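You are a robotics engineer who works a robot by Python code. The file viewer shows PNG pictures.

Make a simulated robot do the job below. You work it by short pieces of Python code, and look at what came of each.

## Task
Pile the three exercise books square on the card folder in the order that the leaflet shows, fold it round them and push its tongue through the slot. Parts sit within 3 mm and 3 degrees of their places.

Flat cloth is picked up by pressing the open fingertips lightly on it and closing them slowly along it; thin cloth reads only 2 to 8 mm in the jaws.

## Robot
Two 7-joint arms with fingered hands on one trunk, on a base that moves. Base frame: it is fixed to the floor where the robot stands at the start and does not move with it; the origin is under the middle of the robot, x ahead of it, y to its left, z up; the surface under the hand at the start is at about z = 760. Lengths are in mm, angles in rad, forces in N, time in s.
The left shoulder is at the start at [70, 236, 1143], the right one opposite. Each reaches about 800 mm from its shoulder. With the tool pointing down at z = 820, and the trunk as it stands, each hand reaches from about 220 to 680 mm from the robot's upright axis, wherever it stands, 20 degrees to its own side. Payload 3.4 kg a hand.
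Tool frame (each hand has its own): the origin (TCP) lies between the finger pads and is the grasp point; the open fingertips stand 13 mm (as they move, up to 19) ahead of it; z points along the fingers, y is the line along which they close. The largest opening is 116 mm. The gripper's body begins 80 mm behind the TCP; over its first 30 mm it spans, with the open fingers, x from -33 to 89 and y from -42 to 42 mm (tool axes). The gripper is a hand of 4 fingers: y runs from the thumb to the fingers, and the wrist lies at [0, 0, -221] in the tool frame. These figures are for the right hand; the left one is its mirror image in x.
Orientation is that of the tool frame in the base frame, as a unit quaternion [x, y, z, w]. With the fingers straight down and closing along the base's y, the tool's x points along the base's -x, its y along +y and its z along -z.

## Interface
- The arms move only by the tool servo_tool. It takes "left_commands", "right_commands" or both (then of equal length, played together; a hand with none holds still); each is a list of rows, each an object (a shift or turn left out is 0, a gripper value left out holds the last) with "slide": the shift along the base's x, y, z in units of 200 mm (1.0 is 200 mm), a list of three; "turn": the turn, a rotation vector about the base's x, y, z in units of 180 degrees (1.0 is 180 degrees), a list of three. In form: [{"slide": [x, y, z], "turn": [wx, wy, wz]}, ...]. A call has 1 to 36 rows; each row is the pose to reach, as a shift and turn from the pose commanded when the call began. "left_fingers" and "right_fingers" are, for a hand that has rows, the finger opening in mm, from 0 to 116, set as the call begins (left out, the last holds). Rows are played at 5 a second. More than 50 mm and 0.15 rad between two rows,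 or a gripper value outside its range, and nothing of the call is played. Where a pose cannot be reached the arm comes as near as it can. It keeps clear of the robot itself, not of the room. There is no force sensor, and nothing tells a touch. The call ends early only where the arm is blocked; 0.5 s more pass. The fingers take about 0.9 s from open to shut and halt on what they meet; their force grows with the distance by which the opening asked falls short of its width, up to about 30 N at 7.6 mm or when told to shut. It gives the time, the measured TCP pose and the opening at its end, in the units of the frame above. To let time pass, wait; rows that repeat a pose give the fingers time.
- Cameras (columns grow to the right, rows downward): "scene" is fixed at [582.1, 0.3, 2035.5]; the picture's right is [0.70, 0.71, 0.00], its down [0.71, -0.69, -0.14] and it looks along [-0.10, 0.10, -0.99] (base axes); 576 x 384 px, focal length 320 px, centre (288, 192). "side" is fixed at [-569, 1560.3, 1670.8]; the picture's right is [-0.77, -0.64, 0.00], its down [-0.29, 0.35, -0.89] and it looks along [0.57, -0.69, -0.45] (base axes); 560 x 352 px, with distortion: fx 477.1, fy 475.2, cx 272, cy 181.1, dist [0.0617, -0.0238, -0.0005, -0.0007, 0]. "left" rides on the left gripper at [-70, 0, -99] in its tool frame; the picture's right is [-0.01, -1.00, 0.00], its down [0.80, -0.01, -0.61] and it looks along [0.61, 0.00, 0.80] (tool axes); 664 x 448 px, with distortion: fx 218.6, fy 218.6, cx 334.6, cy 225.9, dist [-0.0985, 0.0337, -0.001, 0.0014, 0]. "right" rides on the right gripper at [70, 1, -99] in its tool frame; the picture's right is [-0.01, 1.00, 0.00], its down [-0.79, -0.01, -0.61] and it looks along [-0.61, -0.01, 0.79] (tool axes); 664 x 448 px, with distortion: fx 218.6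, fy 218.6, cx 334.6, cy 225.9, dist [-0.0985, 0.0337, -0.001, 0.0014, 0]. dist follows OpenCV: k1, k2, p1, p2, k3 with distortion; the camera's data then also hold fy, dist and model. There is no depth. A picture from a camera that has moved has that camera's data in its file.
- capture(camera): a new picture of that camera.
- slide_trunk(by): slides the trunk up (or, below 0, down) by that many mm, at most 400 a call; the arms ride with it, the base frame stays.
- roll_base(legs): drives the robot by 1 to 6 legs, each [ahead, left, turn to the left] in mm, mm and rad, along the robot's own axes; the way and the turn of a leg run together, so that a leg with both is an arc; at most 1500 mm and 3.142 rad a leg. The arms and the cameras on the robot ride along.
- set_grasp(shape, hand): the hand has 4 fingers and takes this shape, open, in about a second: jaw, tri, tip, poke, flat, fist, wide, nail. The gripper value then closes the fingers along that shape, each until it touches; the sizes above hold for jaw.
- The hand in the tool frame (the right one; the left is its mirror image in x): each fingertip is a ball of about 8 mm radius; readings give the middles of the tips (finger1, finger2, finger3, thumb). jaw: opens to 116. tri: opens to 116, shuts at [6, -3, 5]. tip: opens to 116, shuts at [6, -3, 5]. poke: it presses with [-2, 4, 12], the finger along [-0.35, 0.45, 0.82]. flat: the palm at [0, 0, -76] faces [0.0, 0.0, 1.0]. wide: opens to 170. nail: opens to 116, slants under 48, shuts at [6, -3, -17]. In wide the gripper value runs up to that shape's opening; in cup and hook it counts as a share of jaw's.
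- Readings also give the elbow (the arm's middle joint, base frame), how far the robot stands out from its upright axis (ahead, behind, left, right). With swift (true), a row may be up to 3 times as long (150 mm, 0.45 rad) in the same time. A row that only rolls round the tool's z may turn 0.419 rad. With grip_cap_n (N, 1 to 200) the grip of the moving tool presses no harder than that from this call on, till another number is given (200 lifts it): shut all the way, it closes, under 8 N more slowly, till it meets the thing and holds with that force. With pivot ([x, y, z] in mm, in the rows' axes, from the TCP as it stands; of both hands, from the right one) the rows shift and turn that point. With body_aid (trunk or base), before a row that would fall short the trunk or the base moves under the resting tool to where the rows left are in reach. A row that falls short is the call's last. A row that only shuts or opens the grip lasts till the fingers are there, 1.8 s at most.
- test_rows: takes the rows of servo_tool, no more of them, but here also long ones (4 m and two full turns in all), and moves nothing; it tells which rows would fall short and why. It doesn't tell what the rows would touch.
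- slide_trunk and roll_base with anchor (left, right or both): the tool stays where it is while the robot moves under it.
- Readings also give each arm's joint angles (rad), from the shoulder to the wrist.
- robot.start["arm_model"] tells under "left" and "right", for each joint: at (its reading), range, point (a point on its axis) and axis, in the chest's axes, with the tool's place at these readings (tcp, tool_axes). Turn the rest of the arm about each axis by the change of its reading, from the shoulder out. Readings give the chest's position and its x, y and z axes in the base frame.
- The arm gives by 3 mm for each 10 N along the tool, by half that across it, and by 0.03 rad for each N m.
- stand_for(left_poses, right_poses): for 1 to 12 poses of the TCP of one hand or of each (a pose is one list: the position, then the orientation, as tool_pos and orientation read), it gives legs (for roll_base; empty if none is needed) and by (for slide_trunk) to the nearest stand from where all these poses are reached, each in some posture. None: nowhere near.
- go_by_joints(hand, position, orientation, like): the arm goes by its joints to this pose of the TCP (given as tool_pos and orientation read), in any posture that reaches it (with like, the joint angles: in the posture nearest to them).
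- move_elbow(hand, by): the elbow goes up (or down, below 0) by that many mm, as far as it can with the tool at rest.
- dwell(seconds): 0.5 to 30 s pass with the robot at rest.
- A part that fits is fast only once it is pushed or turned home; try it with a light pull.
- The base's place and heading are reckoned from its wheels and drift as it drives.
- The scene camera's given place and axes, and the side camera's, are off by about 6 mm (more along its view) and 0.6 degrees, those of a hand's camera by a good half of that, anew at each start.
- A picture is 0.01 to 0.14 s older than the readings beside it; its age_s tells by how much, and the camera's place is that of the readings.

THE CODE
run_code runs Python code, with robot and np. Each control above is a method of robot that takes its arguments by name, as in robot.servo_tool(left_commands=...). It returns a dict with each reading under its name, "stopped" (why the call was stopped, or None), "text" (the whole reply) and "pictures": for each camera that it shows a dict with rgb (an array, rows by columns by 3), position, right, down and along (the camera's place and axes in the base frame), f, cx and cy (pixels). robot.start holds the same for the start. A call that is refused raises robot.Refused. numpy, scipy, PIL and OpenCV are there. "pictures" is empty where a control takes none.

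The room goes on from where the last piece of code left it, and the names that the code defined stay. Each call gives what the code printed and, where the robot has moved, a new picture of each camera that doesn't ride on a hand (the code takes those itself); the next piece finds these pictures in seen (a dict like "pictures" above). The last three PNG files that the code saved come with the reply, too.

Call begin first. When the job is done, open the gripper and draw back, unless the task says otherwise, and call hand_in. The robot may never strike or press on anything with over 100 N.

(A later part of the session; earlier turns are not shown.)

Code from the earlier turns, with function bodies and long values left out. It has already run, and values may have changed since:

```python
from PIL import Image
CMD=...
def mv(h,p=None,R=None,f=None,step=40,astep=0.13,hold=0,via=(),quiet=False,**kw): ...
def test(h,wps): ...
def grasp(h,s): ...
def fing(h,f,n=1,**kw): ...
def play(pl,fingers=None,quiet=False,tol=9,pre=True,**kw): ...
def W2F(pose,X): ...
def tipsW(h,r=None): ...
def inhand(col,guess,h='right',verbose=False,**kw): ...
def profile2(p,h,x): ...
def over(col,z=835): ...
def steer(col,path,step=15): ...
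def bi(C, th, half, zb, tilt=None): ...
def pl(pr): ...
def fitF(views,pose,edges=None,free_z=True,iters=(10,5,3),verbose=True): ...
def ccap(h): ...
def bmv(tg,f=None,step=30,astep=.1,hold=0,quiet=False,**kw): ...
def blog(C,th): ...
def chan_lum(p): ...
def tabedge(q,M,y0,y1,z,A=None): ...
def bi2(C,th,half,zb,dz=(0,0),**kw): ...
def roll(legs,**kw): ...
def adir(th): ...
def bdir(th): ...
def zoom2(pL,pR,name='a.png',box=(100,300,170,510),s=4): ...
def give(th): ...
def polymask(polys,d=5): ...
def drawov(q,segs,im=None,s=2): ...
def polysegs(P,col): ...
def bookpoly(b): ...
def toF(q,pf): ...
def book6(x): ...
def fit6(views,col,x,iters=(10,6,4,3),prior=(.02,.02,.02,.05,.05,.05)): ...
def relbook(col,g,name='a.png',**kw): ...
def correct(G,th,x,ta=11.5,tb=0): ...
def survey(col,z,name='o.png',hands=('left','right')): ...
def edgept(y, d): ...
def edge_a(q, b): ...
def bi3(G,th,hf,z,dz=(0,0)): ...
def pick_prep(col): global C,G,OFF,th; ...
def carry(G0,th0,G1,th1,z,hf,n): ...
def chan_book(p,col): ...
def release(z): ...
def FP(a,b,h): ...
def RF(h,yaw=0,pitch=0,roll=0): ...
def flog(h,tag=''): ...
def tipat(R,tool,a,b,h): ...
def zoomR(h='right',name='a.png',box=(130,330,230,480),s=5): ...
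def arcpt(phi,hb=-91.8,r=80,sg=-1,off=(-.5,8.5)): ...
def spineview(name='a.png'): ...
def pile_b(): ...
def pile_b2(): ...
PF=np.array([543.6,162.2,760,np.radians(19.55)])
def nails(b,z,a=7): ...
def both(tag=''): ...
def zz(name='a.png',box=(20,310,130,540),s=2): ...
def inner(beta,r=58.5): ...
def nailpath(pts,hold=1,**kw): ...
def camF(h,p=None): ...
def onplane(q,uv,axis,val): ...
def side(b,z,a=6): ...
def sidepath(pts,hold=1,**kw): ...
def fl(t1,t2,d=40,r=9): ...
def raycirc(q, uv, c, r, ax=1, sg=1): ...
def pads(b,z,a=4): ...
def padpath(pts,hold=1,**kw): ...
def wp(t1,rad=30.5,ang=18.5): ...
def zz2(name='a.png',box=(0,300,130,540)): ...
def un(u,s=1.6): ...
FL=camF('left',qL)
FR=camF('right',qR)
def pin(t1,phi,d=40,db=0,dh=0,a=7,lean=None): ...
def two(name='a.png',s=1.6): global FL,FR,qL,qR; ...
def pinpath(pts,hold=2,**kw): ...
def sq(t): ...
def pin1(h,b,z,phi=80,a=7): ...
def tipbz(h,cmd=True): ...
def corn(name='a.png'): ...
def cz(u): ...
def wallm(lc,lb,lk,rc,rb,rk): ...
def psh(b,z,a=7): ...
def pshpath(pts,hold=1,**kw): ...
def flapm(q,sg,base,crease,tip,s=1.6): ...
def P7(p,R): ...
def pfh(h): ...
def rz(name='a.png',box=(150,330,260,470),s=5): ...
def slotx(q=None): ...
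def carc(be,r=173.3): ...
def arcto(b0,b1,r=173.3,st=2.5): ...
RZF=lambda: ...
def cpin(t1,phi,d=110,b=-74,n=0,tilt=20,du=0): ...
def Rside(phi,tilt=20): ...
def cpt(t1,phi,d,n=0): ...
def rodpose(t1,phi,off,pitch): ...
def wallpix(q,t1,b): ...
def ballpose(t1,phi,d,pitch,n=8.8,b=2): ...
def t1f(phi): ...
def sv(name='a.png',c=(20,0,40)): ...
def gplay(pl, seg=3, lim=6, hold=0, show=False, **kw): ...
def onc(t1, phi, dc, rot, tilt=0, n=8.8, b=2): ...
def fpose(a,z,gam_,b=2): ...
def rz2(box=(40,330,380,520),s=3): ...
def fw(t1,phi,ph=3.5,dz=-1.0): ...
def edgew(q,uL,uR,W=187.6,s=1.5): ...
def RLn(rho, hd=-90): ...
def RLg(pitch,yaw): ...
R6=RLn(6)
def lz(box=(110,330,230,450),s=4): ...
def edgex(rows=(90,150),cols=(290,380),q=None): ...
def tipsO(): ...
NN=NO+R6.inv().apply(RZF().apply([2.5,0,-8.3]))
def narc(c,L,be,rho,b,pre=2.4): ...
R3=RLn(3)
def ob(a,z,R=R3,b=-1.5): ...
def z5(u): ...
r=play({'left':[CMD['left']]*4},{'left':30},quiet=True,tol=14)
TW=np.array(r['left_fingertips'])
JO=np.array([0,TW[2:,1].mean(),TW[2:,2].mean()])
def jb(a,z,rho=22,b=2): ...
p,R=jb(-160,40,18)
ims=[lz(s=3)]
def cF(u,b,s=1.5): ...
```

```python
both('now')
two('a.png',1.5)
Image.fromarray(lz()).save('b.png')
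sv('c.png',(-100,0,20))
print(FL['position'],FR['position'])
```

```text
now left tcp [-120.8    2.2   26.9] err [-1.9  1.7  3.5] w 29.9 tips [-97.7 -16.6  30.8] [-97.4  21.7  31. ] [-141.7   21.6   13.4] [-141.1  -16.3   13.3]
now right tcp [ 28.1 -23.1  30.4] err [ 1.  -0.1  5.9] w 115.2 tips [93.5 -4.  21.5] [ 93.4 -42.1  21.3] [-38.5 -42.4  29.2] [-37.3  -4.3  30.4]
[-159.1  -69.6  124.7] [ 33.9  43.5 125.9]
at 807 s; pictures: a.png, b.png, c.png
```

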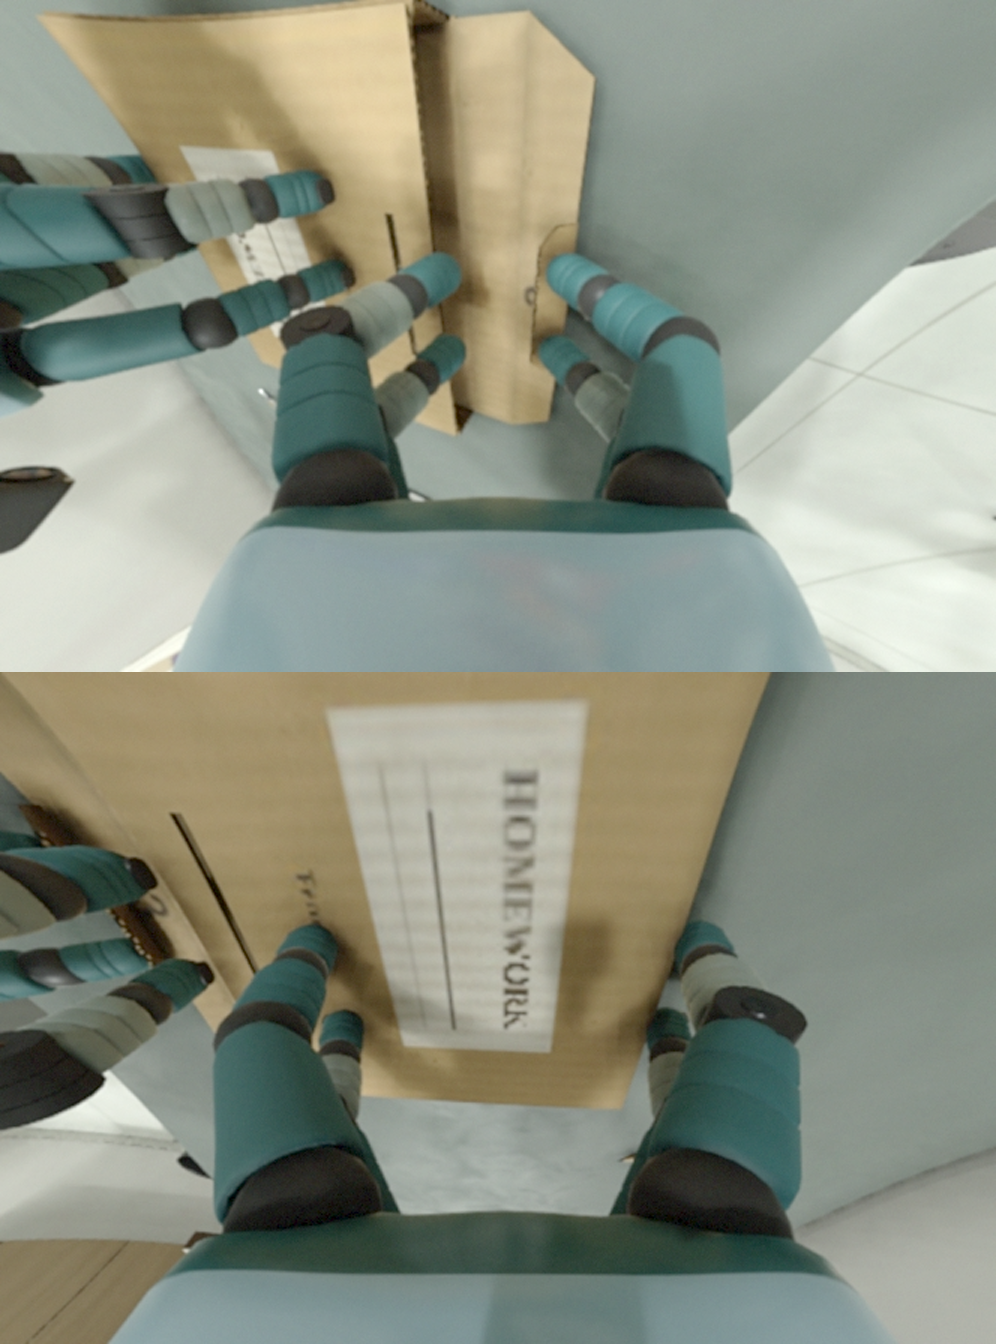

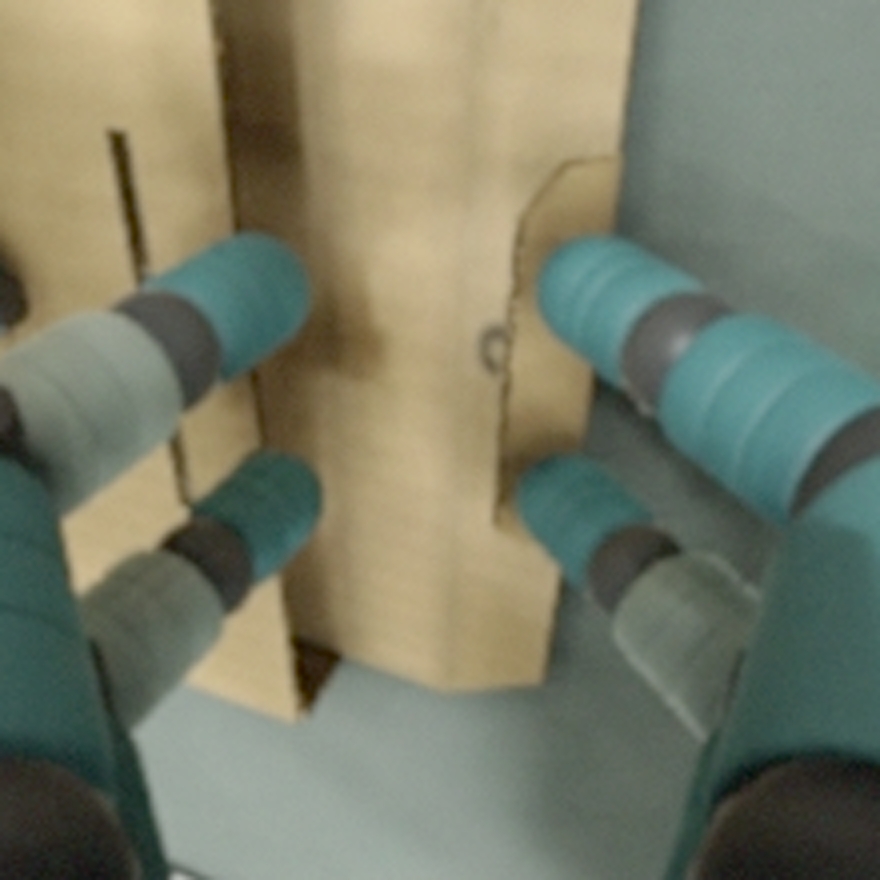

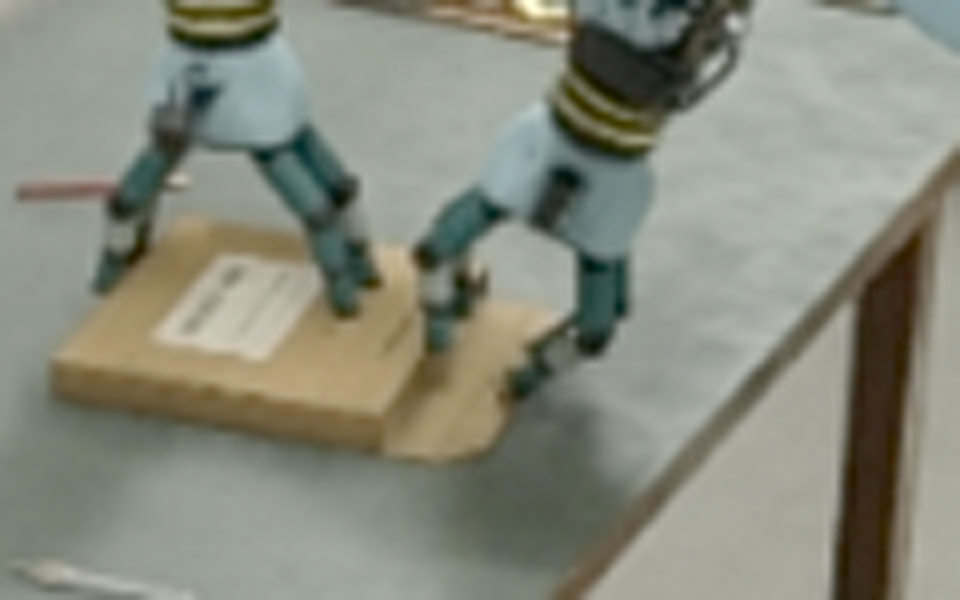

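```python
for k in ['NN','NO','FT','R3','PF']:
    v=globals().get(k); print(k, v.as_rotvec() if hasattr(v,'as_rotvec') else v)
print((RLn(0).inv()*R3).as_rotvec(degrees=True))
import linecache
ks=[k for k in linecache.cache.keys() if not k.startswith('/')]
print(len(ks),ks[-5:])
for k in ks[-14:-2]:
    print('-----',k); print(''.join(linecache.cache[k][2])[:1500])
```

```text
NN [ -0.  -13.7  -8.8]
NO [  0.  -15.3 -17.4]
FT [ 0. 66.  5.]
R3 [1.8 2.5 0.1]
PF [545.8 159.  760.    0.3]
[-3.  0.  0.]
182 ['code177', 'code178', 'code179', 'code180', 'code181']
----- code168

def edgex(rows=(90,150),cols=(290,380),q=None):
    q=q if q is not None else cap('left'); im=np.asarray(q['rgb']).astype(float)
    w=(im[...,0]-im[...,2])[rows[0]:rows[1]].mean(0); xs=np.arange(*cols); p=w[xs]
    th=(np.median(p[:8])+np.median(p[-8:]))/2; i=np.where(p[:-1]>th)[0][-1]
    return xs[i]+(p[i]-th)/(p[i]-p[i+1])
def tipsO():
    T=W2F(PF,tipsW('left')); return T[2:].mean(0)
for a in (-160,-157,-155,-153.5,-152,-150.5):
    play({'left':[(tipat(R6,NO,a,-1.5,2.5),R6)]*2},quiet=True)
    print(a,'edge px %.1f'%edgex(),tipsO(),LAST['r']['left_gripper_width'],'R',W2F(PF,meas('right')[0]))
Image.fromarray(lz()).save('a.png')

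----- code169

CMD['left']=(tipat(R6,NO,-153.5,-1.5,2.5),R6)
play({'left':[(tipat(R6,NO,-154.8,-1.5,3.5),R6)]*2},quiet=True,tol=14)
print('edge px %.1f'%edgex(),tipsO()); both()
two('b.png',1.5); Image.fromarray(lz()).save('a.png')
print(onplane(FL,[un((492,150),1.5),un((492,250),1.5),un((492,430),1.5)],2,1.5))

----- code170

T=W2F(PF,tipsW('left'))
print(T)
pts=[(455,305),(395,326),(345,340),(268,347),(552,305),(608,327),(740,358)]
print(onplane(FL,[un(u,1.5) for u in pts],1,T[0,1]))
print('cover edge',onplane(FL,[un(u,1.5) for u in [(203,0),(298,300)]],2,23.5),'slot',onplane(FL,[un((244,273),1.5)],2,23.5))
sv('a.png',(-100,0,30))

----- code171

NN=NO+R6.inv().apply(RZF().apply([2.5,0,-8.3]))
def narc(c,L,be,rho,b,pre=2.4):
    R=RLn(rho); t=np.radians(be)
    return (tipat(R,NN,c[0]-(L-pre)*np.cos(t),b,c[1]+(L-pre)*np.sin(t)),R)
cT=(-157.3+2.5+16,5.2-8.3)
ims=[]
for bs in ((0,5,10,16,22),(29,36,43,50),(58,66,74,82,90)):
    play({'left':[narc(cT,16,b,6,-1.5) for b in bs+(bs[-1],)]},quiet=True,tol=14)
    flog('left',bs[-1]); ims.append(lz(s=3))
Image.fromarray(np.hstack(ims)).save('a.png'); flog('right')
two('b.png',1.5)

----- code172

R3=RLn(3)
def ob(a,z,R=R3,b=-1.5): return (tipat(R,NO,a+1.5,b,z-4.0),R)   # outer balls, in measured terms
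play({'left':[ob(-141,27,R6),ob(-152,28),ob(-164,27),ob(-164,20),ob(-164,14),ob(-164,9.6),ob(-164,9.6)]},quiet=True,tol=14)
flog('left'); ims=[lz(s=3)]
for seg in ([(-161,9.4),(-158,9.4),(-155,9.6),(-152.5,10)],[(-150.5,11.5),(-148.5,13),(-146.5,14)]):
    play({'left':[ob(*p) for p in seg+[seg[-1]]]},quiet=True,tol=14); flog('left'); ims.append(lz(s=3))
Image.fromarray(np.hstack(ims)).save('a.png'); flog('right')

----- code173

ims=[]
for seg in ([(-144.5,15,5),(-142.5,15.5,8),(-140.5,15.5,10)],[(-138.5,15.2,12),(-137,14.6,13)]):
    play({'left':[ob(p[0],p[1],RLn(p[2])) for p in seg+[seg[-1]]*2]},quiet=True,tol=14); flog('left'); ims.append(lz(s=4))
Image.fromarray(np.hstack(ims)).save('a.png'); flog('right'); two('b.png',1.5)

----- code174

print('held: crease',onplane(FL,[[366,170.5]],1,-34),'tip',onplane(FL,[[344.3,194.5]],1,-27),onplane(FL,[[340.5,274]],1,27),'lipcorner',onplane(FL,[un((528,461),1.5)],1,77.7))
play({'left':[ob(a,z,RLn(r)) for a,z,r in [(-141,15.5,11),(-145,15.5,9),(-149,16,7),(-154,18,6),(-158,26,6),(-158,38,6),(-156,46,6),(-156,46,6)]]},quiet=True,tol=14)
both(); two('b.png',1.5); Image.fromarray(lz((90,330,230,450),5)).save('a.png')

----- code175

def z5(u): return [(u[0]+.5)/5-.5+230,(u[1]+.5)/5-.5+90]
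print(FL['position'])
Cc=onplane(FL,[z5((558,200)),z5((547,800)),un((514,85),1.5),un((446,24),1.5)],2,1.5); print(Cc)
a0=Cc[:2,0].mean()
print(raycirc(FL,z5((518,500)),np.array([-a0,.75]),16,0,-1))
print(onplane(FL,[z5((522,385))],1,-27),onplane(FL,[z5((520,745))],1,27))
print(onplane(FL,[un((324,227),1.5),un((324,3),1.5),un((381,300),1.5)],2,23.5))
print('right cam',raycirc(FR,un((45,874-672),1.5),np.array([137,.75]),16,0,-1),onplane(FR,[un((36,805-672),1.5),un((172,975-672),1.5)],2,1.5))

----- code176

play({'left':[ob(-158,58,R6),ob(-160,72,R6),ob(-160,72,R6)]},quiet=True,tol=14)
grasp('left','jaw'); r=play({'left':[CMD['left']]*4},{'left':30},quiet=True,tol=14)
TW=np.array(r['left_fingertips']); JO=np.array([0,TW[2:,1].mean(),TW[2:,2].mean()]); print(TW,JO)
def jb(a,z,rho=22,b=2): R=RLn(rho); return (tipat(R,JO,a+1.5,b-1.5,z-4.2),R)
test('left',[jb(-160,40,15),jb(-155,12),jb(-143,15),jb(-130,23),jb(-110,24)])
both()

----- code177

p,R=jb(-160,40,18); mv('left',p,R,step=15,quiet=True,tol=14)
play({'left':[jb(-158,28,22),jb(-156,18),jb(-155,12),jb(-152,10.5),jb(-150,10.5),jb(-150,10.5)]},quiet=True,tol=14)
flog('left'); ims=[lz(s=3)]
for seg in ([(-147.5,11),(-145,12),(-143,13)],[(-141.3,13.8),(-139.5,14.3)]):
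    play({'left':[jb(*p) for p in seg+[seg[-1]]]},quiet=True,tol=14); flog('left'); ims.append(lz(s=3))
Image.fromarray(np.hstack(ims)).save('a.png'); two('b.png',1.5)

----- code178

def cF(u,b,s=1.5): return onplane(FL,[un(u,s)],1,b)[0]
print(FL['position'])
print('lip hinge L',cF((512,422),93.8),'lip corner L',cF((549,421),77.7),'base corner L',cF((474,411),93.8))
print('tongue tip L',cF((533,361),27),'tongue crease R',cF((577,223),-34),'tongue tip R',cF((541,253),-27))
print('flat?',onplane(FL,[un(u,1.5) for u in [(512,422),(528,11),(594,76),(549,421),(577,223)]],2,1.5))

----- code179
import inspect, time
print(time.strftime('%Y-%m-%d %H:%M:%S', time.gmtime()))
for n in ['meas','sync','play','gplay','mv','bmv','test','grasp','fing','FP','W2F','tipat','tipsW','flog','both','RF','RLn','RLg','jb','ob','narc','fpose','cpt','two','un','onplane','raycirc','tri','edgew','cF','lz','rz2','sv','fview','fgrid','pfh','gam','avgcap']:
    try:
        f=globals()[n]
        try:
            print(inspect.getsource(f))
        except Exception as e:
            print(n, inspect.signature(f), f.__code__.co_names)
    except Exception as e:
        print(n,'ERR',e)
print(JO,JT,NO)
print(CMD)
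at 807 s; pictures: none, as the robot has not moved
```

```python
play({'left':[jb(-143,14.3),jb(-147,14.5),jb(-152,16),jb(-156,22),jb(-158,32,20),jb(-158,45,17),jb(-158,58,14),jb(-158,66,10),jb(-158,66,10)]},quiet=True,tol=14)
flog('left')
two('a.png',1.5)
way=[jb(-158,70,6,b=30),jb(-158,72,6,b=69)]
test('left',way)
mv('left',way[-1][0],way[-1][1],via=way[:-1],step=20,quiet=True,tol=14)
grasp('left','nail'); r=fing('left',14,4,tol=14)
both(); two('b.png',1.5)
```

```text
left tcp [-135.2    0.2   75.5] err [-0.1 -0.3  4.7] w 29.1 tips [-111.7  -18.6   74.6] [-111.4   19.7   74.8] [-156.5   18.7   67. ] [-157.4  -19.1   67. ]
every row is in reach
left fingertips at the last pose, as now bent (base frame): [[423.0, 168.0, 837.0], [410.0, 203.0, 836.0], [367.0, 188.0, 832.0], [380.0, 152.0, 832.0]]
left nail 114.5 [[-18.7, 63.4, 5.9], [18.8, 63.6, 4.4], [18.9, -64.2, 4.8], [-19.2, -64.9, 5.2]]
left f 14 -> 13.5 [[-19.1, 14.6, -17.3], [18.6, 14.3, -16.9], [18.6, -14.7, -17.6], [-19.2, -14.9, -17.1]]
 left tcp [-134.6   68.2   80.2] err [-0.1  0.7  4.9] w 13.5 tips [-121.9   49.2   99. ] [-122.1   86.9   98.4] [-151.    87.    96.1] [-151.2   49.1   95.8]
 right tcp [ 28.  -23.   30.3] err [ 0.9 -0.   5.8] w 115.4 tips [93.8 -4.4 21.5] [ 93.1 -41.9  20.7] [-37.7 -42.5  29.6] [-37.6  -3.8  29.5]
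at 814 s; pictures: scene, side, a.png, b.png
```

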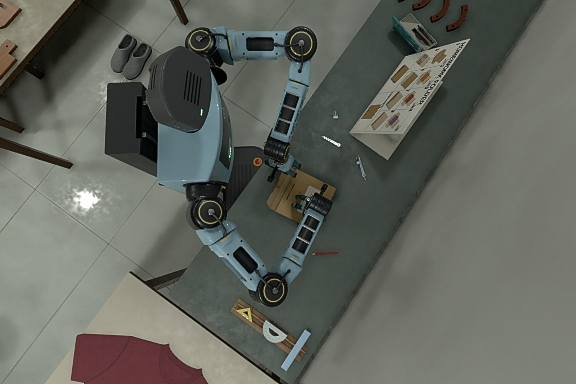

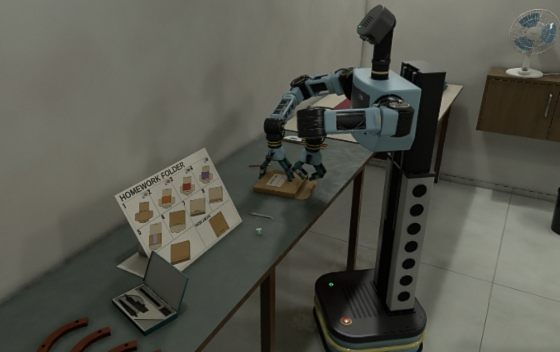

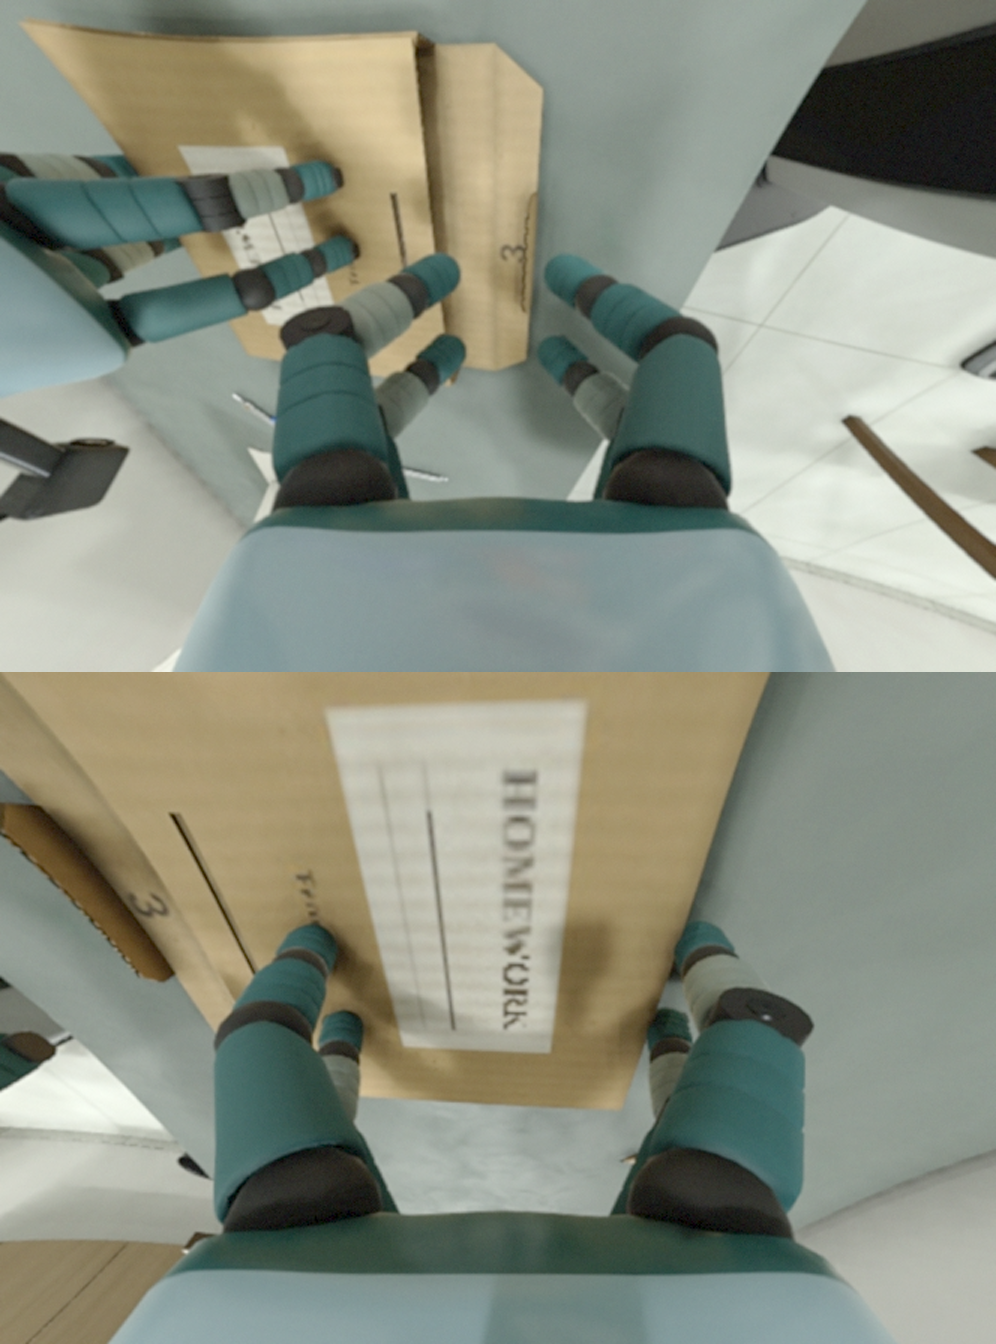

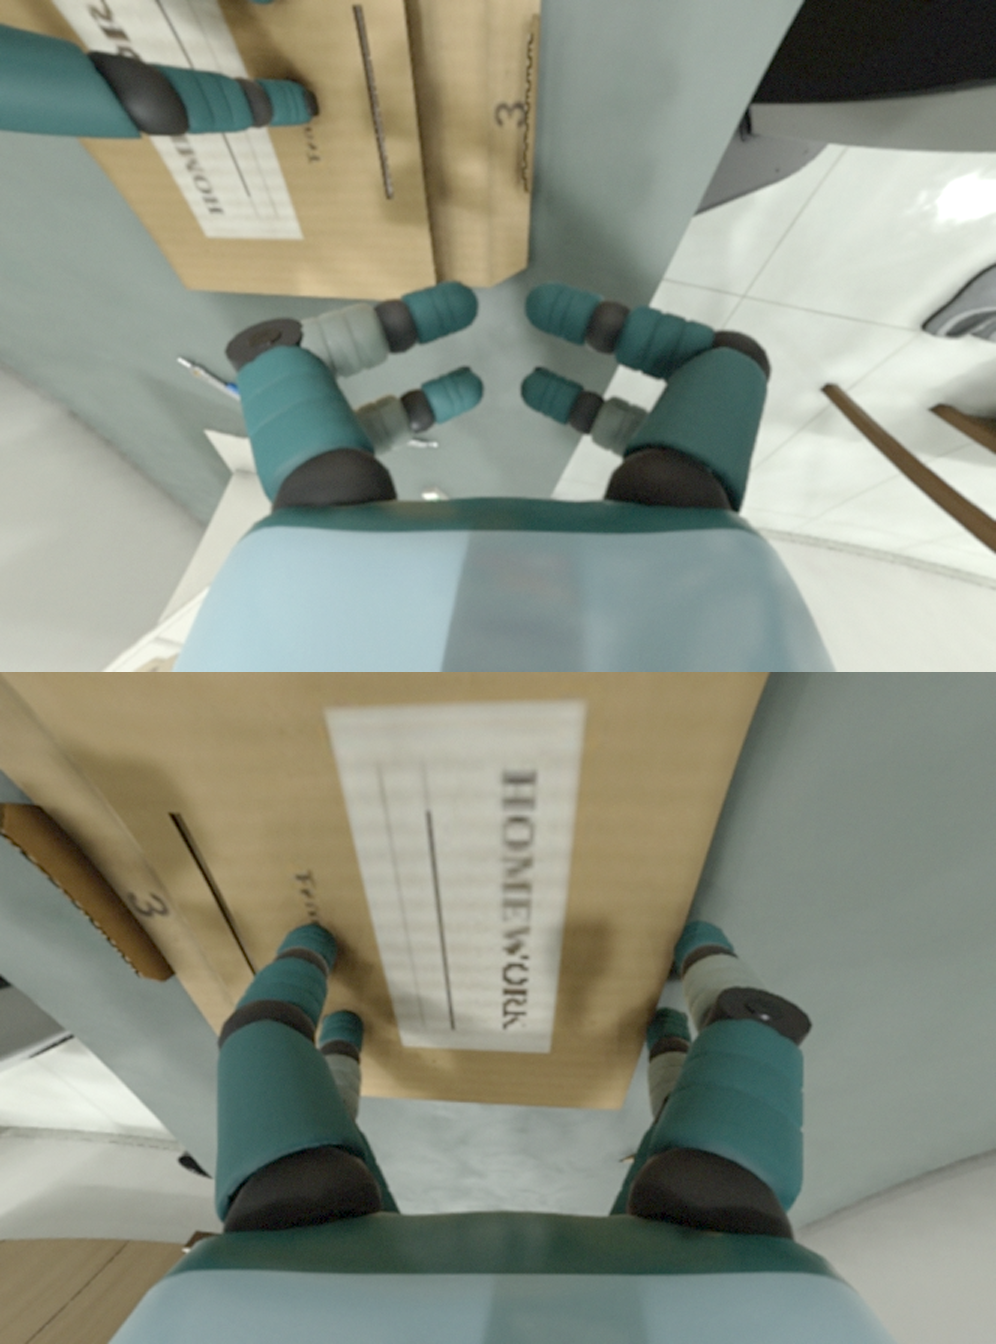

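```python
T=W2F(PF,tipsW('left')); print(T, FL['position'])
pts=[(455,305),(395,326),(345,340),(265,342),(552,305),(608,327),(740,352)]
X=onplane(FL,[un(u,1.5) for u in pts],1,T[0,1]); print(X); print('rel to outer ball',X[:,[0,2]]-T[3,[0,2]])
print('lip corner',onplane(FL,[un(u,1.5) for u in [(527,266),(492,287),(530,210),(540,5)]],2,1.5))
print('cover edge',onplane(FL,[un(u,1.5) for u in [(404,2),(433,270),(188,289)]],2,23.5),'slot',onplane(FL,[un(u,1.5) for u in [(357,5),(389,198)]],2,23.5))
Image.fromarray(lz((0,230,210,400),5)).save('a.png')
```

```text
[[-121.9   49.2   99. ]
 [-122.1   86.9   98.4]
 [-151.    87.    96.1]
 [-151.2   49.1   95.8]] [-144.3   -3.   183.4]
[[-120.7   49.2   99.4]
 [-106.3   49.2  112.3]
 [ -95.    49.2  120.1]
 [ -72.7   49.2  123.5]
 [-150.2   49.2   96.2]
 [-165.7   49.2  106.2]
 [-199.3   49.2  113.8]]
rel to outer ball [[ 30.6   3.6]
 [ 45.   16.5]
 [ 56.2  24.3]
 [ 78.5  27.7]
 [  1.    0.4]
 [-14.5  10.4]
 [-48.   18. ]]
lip corner [[-139.5   79.9    1.5]
 [-118.2   95.3    1.5]
 [-139.6   47.     1.5]
 [-139.7  -36.     1.5]]
cover edge [[-90.2 -33.9  23.5]
 [-88.8  74.7  23.5]
 [ 86.3  94.8  23.5]] slot [[-71.8 -33.6  23.5]
 [-70.8  36.6  23.5]]
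at 814 s; pictures: a.png
```

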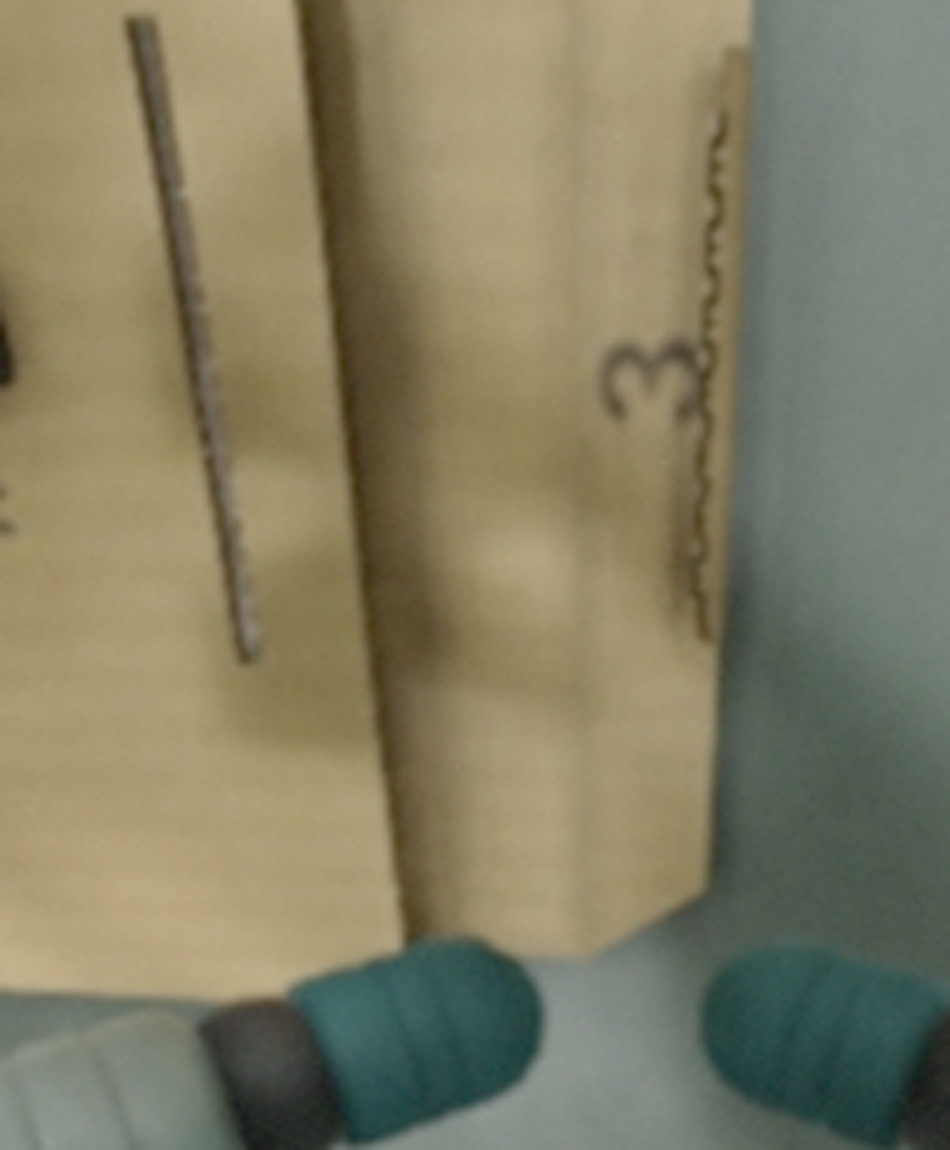

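```python
R14=RLn(14)
def nb(a,z,R=R14,b=70): return (tipat(R,NN,a,b,z),R)
test('left',[nb(-146,40),nb(-146,-3),nb(-136,-3),nb(-123,17),nb(-115,10)])
p,R=nb(-146,25); mv('left',p,R,step=20,quiet=True,tol=14,hold=1); flog('left')
for z in (10,3,-1,-3.5,-5.5):
    play({'left':[nb(-146,z)]*2},quiet=True,tol=14); flog('left',z)
two('b.png',1.5); sv('a.png',(-120,60,20))
```

```text
every row is in reach
left fingertips at the last pose, as now bent (base frame): [[443.0, 178.0, 789.0], [430.0, 213.0, 789.0], [403.0, 203.0, 782.0], [416.0, 168.0, 782.0]]
 left tcp [-132.2   70.3   23.6] err [-1.6  0.3  3.8] w 13.5 tips [-122.1   51.3   43.9] [-122.3   89.    43.3] [-150.6   89.    37.1] [-150.7   51.2   36.8]
10 left tcp [-132.1   69.8    8. ] err [-1.5 -0.2  3.2] w 13.5 tips [-122.    50.8   28.3] [-122.2   88.5   27.7] [-150.5   88.4   21.5] [-150.6   50.6   21.2]
3 left tcp [-130.4   72.1    1.1] err [0.2 2.1 3.3] w 13.5 tips [-120.2   53.1   21.4] [-120.4   90.8   20.8] [-148.8   90.8   14.6] [-148.9   53.    14.3]
-1 left tcp [-130.1   72.    -3.1] err [0.5 2.  3.1] w 13.5 tips [-120.    53.    17.2] [-120.2   90.7   16.6] [-148.5   90.7   10.4] [-148.6   52.9   10.1]
-3.5 left tcp [-130.3   71.3   -4.8] err [0.2 1.3 3.9] w 13.5 tips [-120.3   52.3   15.6] [-120.5   90.    14.9] [-148.8   90.     8.6] [-148.9   52.2    8.4]
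-5.5 left tcp [-131.7   71.2   -6.3] err [-1.2  1.2  4.4] w 14.0 tips [-121.7   52.3   14.1] [-121.9   90.    13.4] [-148.9   90.6    8. ] [-150.5   52.5    8.2]
at 820 s; pictures: scene, side, b.png, a.png
```

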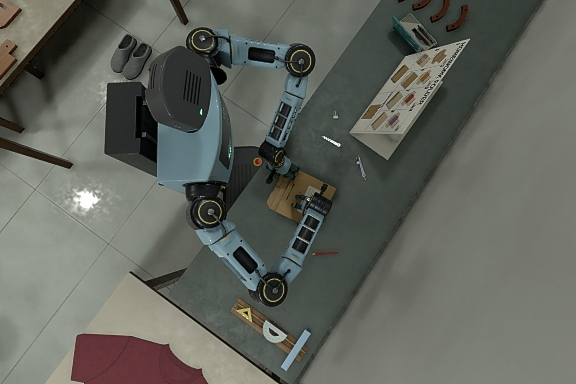

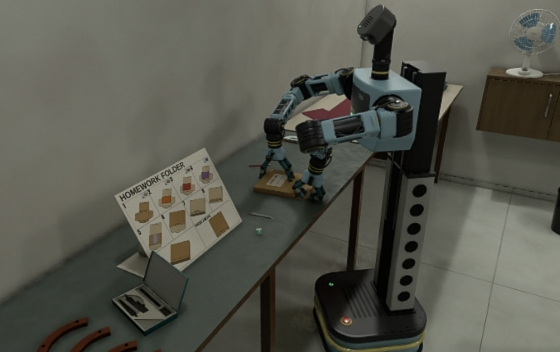

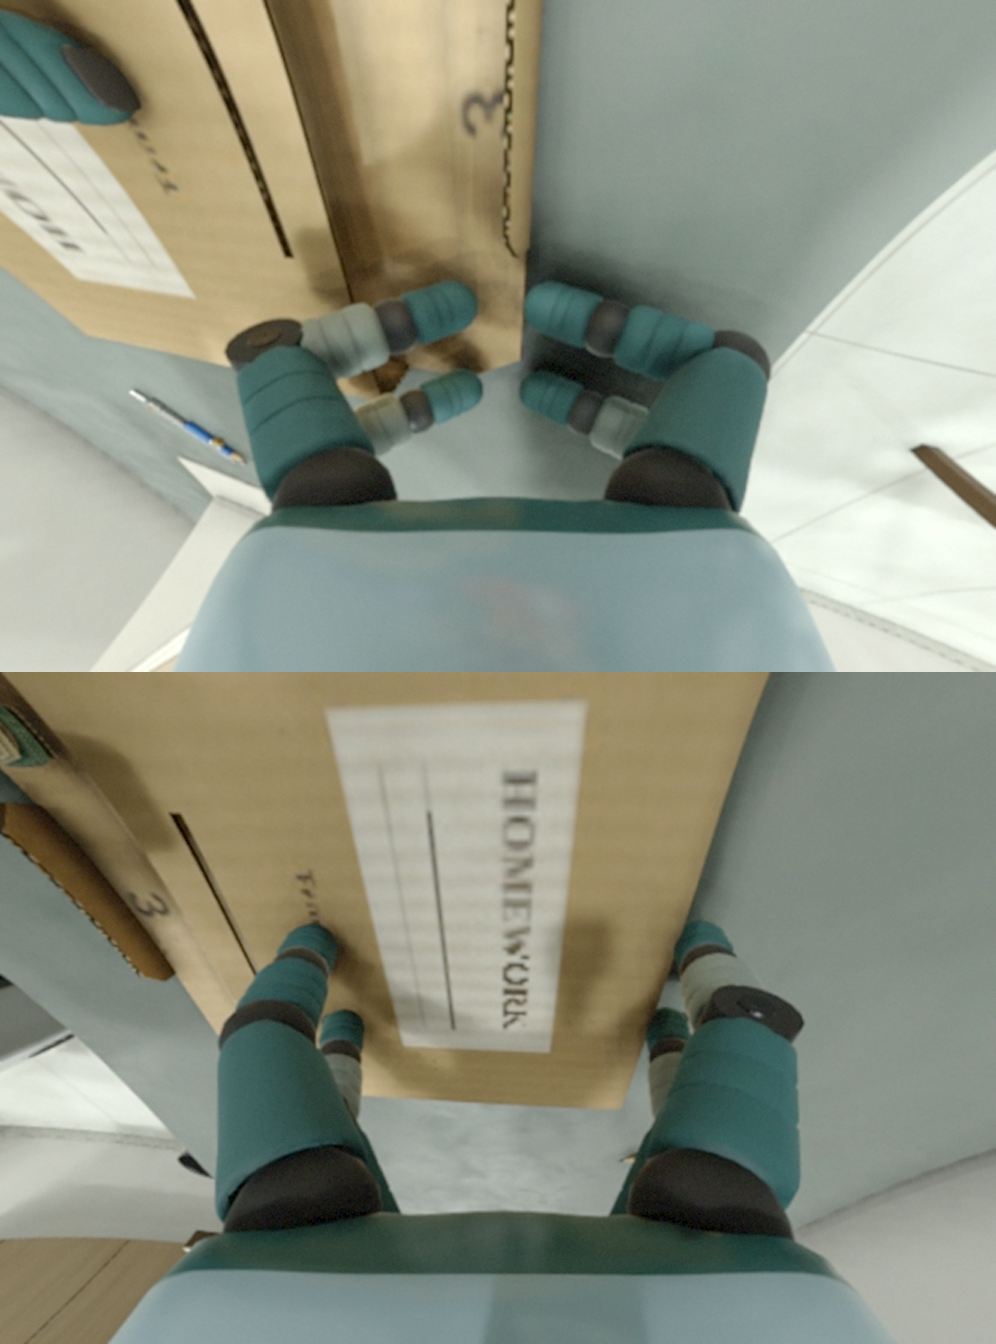

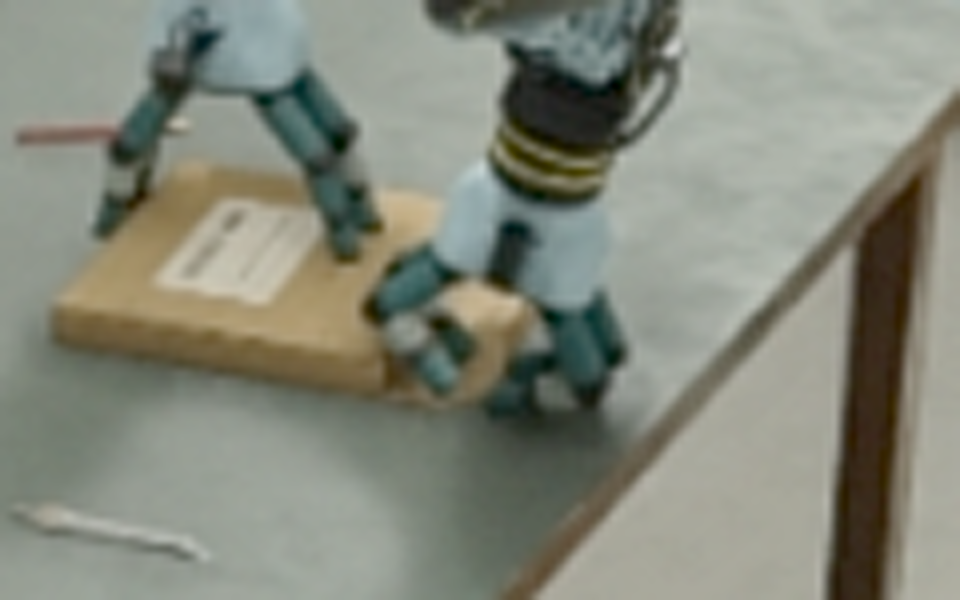

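```python
ims=[]
for a in (-143,-140.5,-138.5,-136.5):
    play({'left':[nb(a,-4.3)]*2},quiet=True,tol=14); flog('left',a); ims.append(lz((120,290,280,400),4))
Image.fromarray(np.hstack(ims)).save('a.png'); flog('right')
```

```text
-143 left tcp [-129.2   70.9   -4.7] err [-1.6  0.9  4.8] w 14.1 tips [-119.1   52.    15.7] [-119.2   89.7   15. ] [-147.9   89.9    8.2] [-148.1   51.5    9.3]
-140.5 left tcp [-127.1   71.8   -4.2] err [-2.   1.8  5.3] w 14.0 tips [-117.    52.8   16.2] [-117.2   90.5   15.5] [-145.8   90.7    8.7] [-146.6   52.6    8.6]
-138.5 left tcp [-125.3   71.    -5.7] err [-2.3  1.   3.8] w 15.6 tips [-115.3   52.    14.7] [-115.4   89.7   14. ] [-144.    90.     7.2] [-145.1   53.3    8.4]
-136.5 left tcp [-125.9   72.5   -3.6] err [-4.9  2.5  5.9] w 14.3 tips [-115.9   53.6   16.8] [-115.9   91.3   16. ] [-144.6   91.5    9.3] [-145.8   53.5    9.9]
 right tcp [ 26.7 -23.2  30.4] err [-0.5 -0.2  5.9] w 115.8 tips [92.  -4.2 21.4] [ 91.8 -42.1  21.1] [-39.  -42.7  29.5] [-39.5  -5.   29.5]
at 824 s; pictures: scene, side, a.png
```

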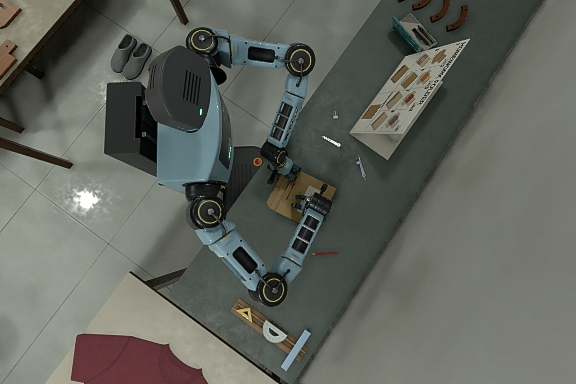

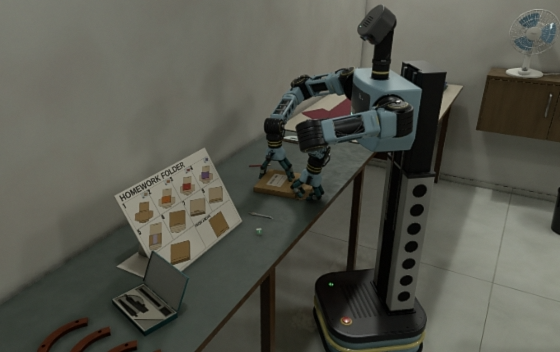

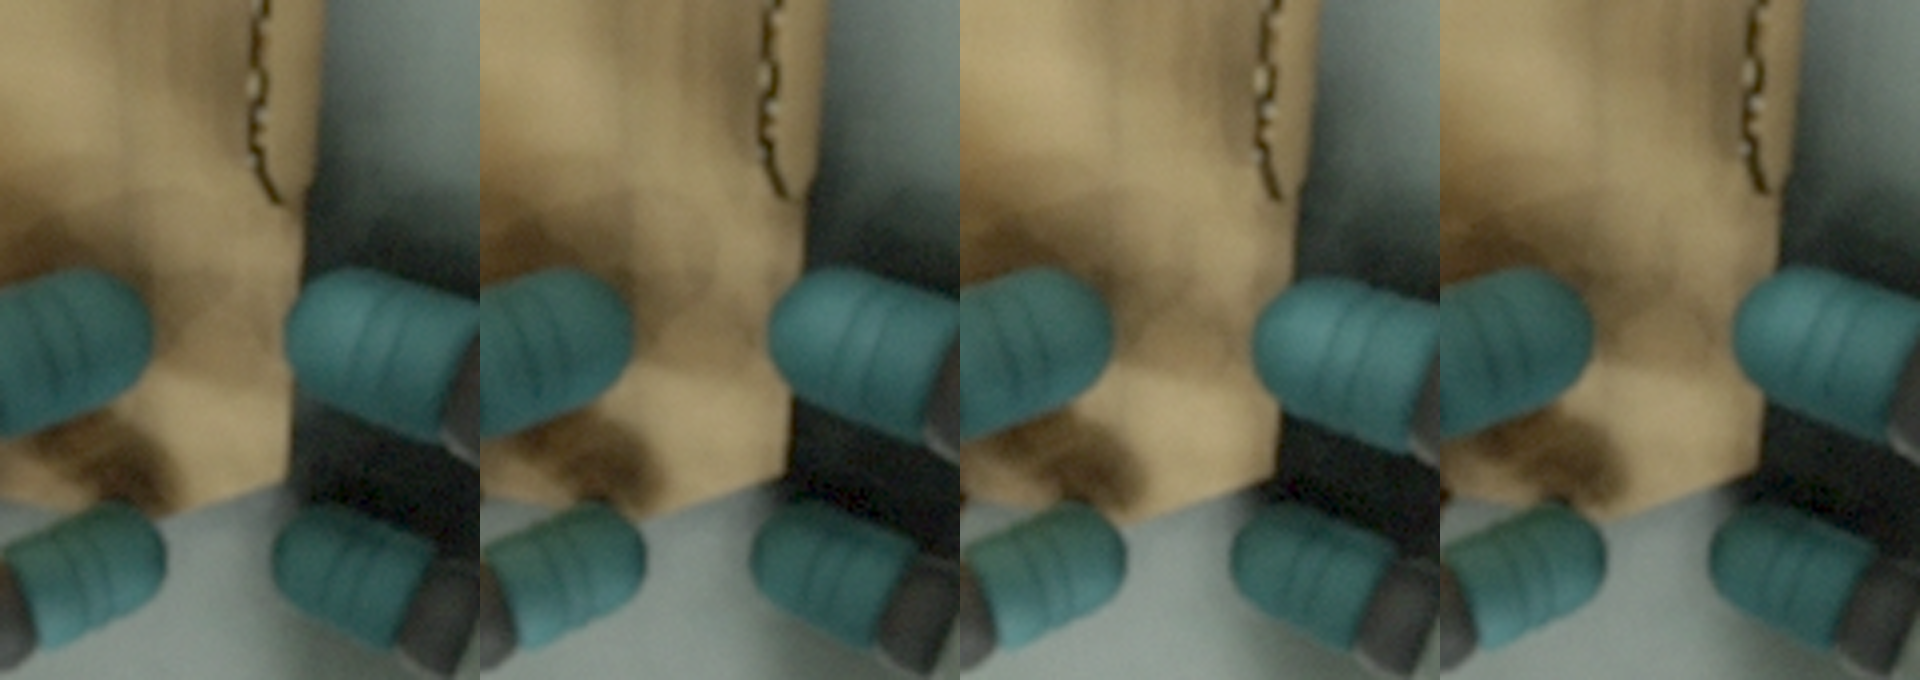

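```python
cL=(-116.5,-3.3)
ims=[]
for bs in ((2,6,10,15),(20,25,30,36)):
    play({'left':[narc(cL,23,b,14,70,3.0) for b in bs+(bs[-1],)]},quiet=True,tol=14)
    flog('left',bs[-1]); ims.append(lz((60,290,240,400),4))
Image.fromarray(np.hstack(ims)).save('a.png'); flog('right'); sv('b.png',(-120,60,20))
```

```text
15 left tcp [-124.9   72.6    0.4] err [-4.5  2.6  3.8] w 13.6 tips [-114.8   53.6   20.8] [-114.9   91.3   20.1] [-143.5   91.5   13.3] [-144.7   53.5   13.9]
36 left tcp [-124.2   71.9    6.3] err [-6.9  1.9  3.1] w 13.6 tips [-114.2   52.8   26.7] [-114.1   90.5   26. ] [-142.7   90.9   19.2] [-142.8   52.6   19.8]
 right tcp [ 27.2 -23.4  30.5] err [ 0.1 -0.4  6. ] w 115.5 tips [92.9 -3.6 22. ] [ 92.4 -42.3  21.4] [-38.4 -42.9  29.3] [-38.9  -5.2  29.4]
at 826 s; pictures: scene, side, a.png, b.png
```

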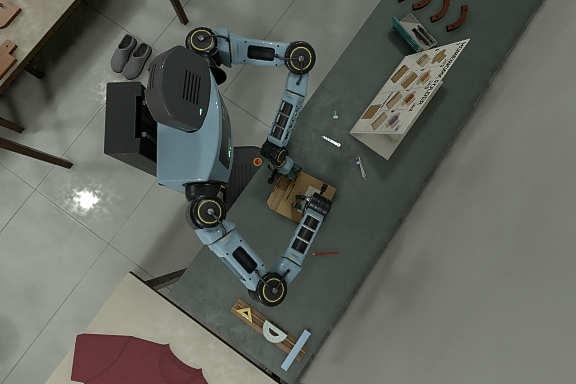

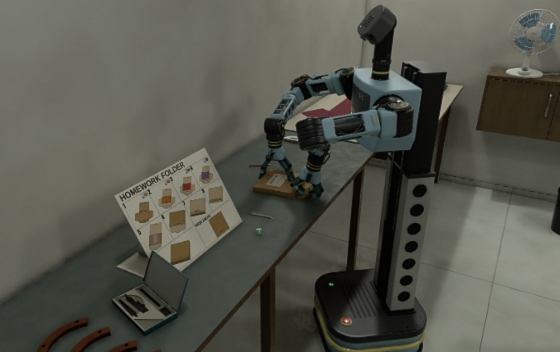

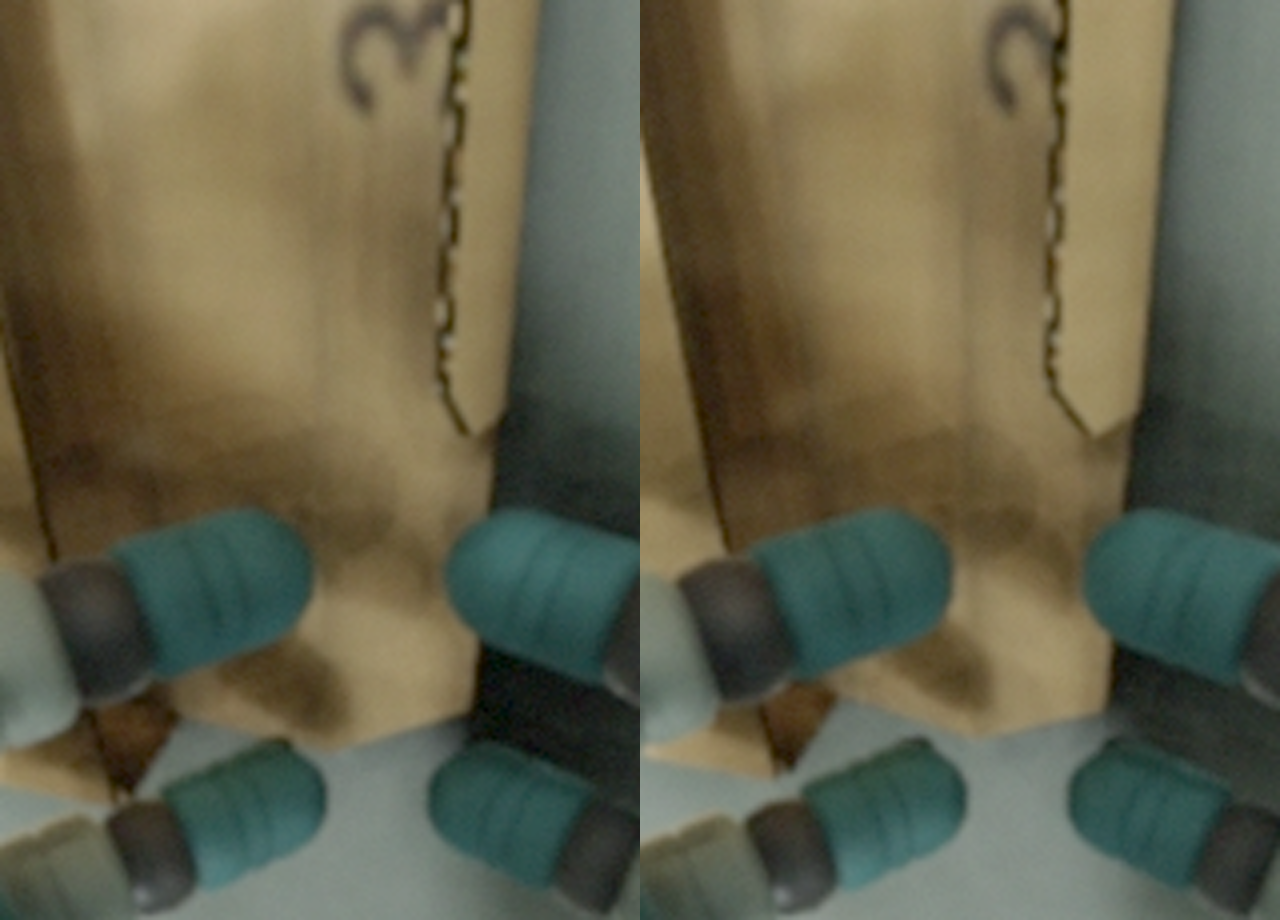

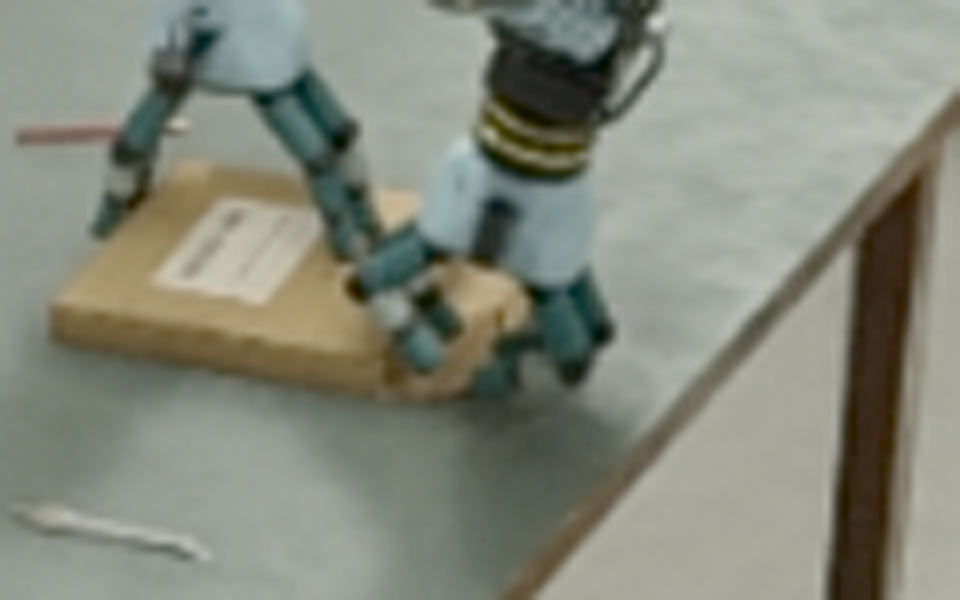

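```python
two('b.png',1.5)
def zz(u,box=(60,290,240,400),s=4): return [(u[0]+.5)/s-.5+box[2],(u[1]+.5)/s-.5+box[0]]
print(FL['position'])
print('lip hinge end',onplane(FL,[zz((335,738))],1,94.8),raycirc(FL,zz((335,738)),np.array([92,.75]),24.3,0,-1))
print('lip corner',onplane(FL,[zz((470,712))],1,79))
print('tongue crease end',onplane(FL,[zz((500,408))],1,34.5),'tongue tip end',onplane(FL,[zz((410,385))],1,27.5))
```

```text
Traceback (most recent call last):
  File "code188", line 1, in <module>
    two('b.png',1.5)
    ~~~^^^^^^^^^^^^^
  File "code102", line 17, in two
    qL=cap('left'); qR=cap('right'); FL=camF('left',qL); FR=camF('right',qR)
                                        ~~~~^^^^^^^^^^^
  File "code92", line 3, in camF
    q=corr(p if p is not None else cap(h),cL if h=='left' else cR); pf=PF.copy(); pf[2]=759.3 if h=='left' else 763
  File "code10", line 8, in corr
    q=dict(p); q['position']=np.array(p['position'])+R@np.array(c[:3]); R2=R@Rot.from_rotvec(c[3:6]).as_matrix()
                                                     ~^~~~~~~~~~~~~~~~
ValueError: matmul: Input operand 1 has a mismatch in its core dimension 0, with gufunc signature (n?,k),(k,m?)->(n?,m?) (size 2 is different from 3)
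at 826 s; pictures: none, as the robot has not moved
```

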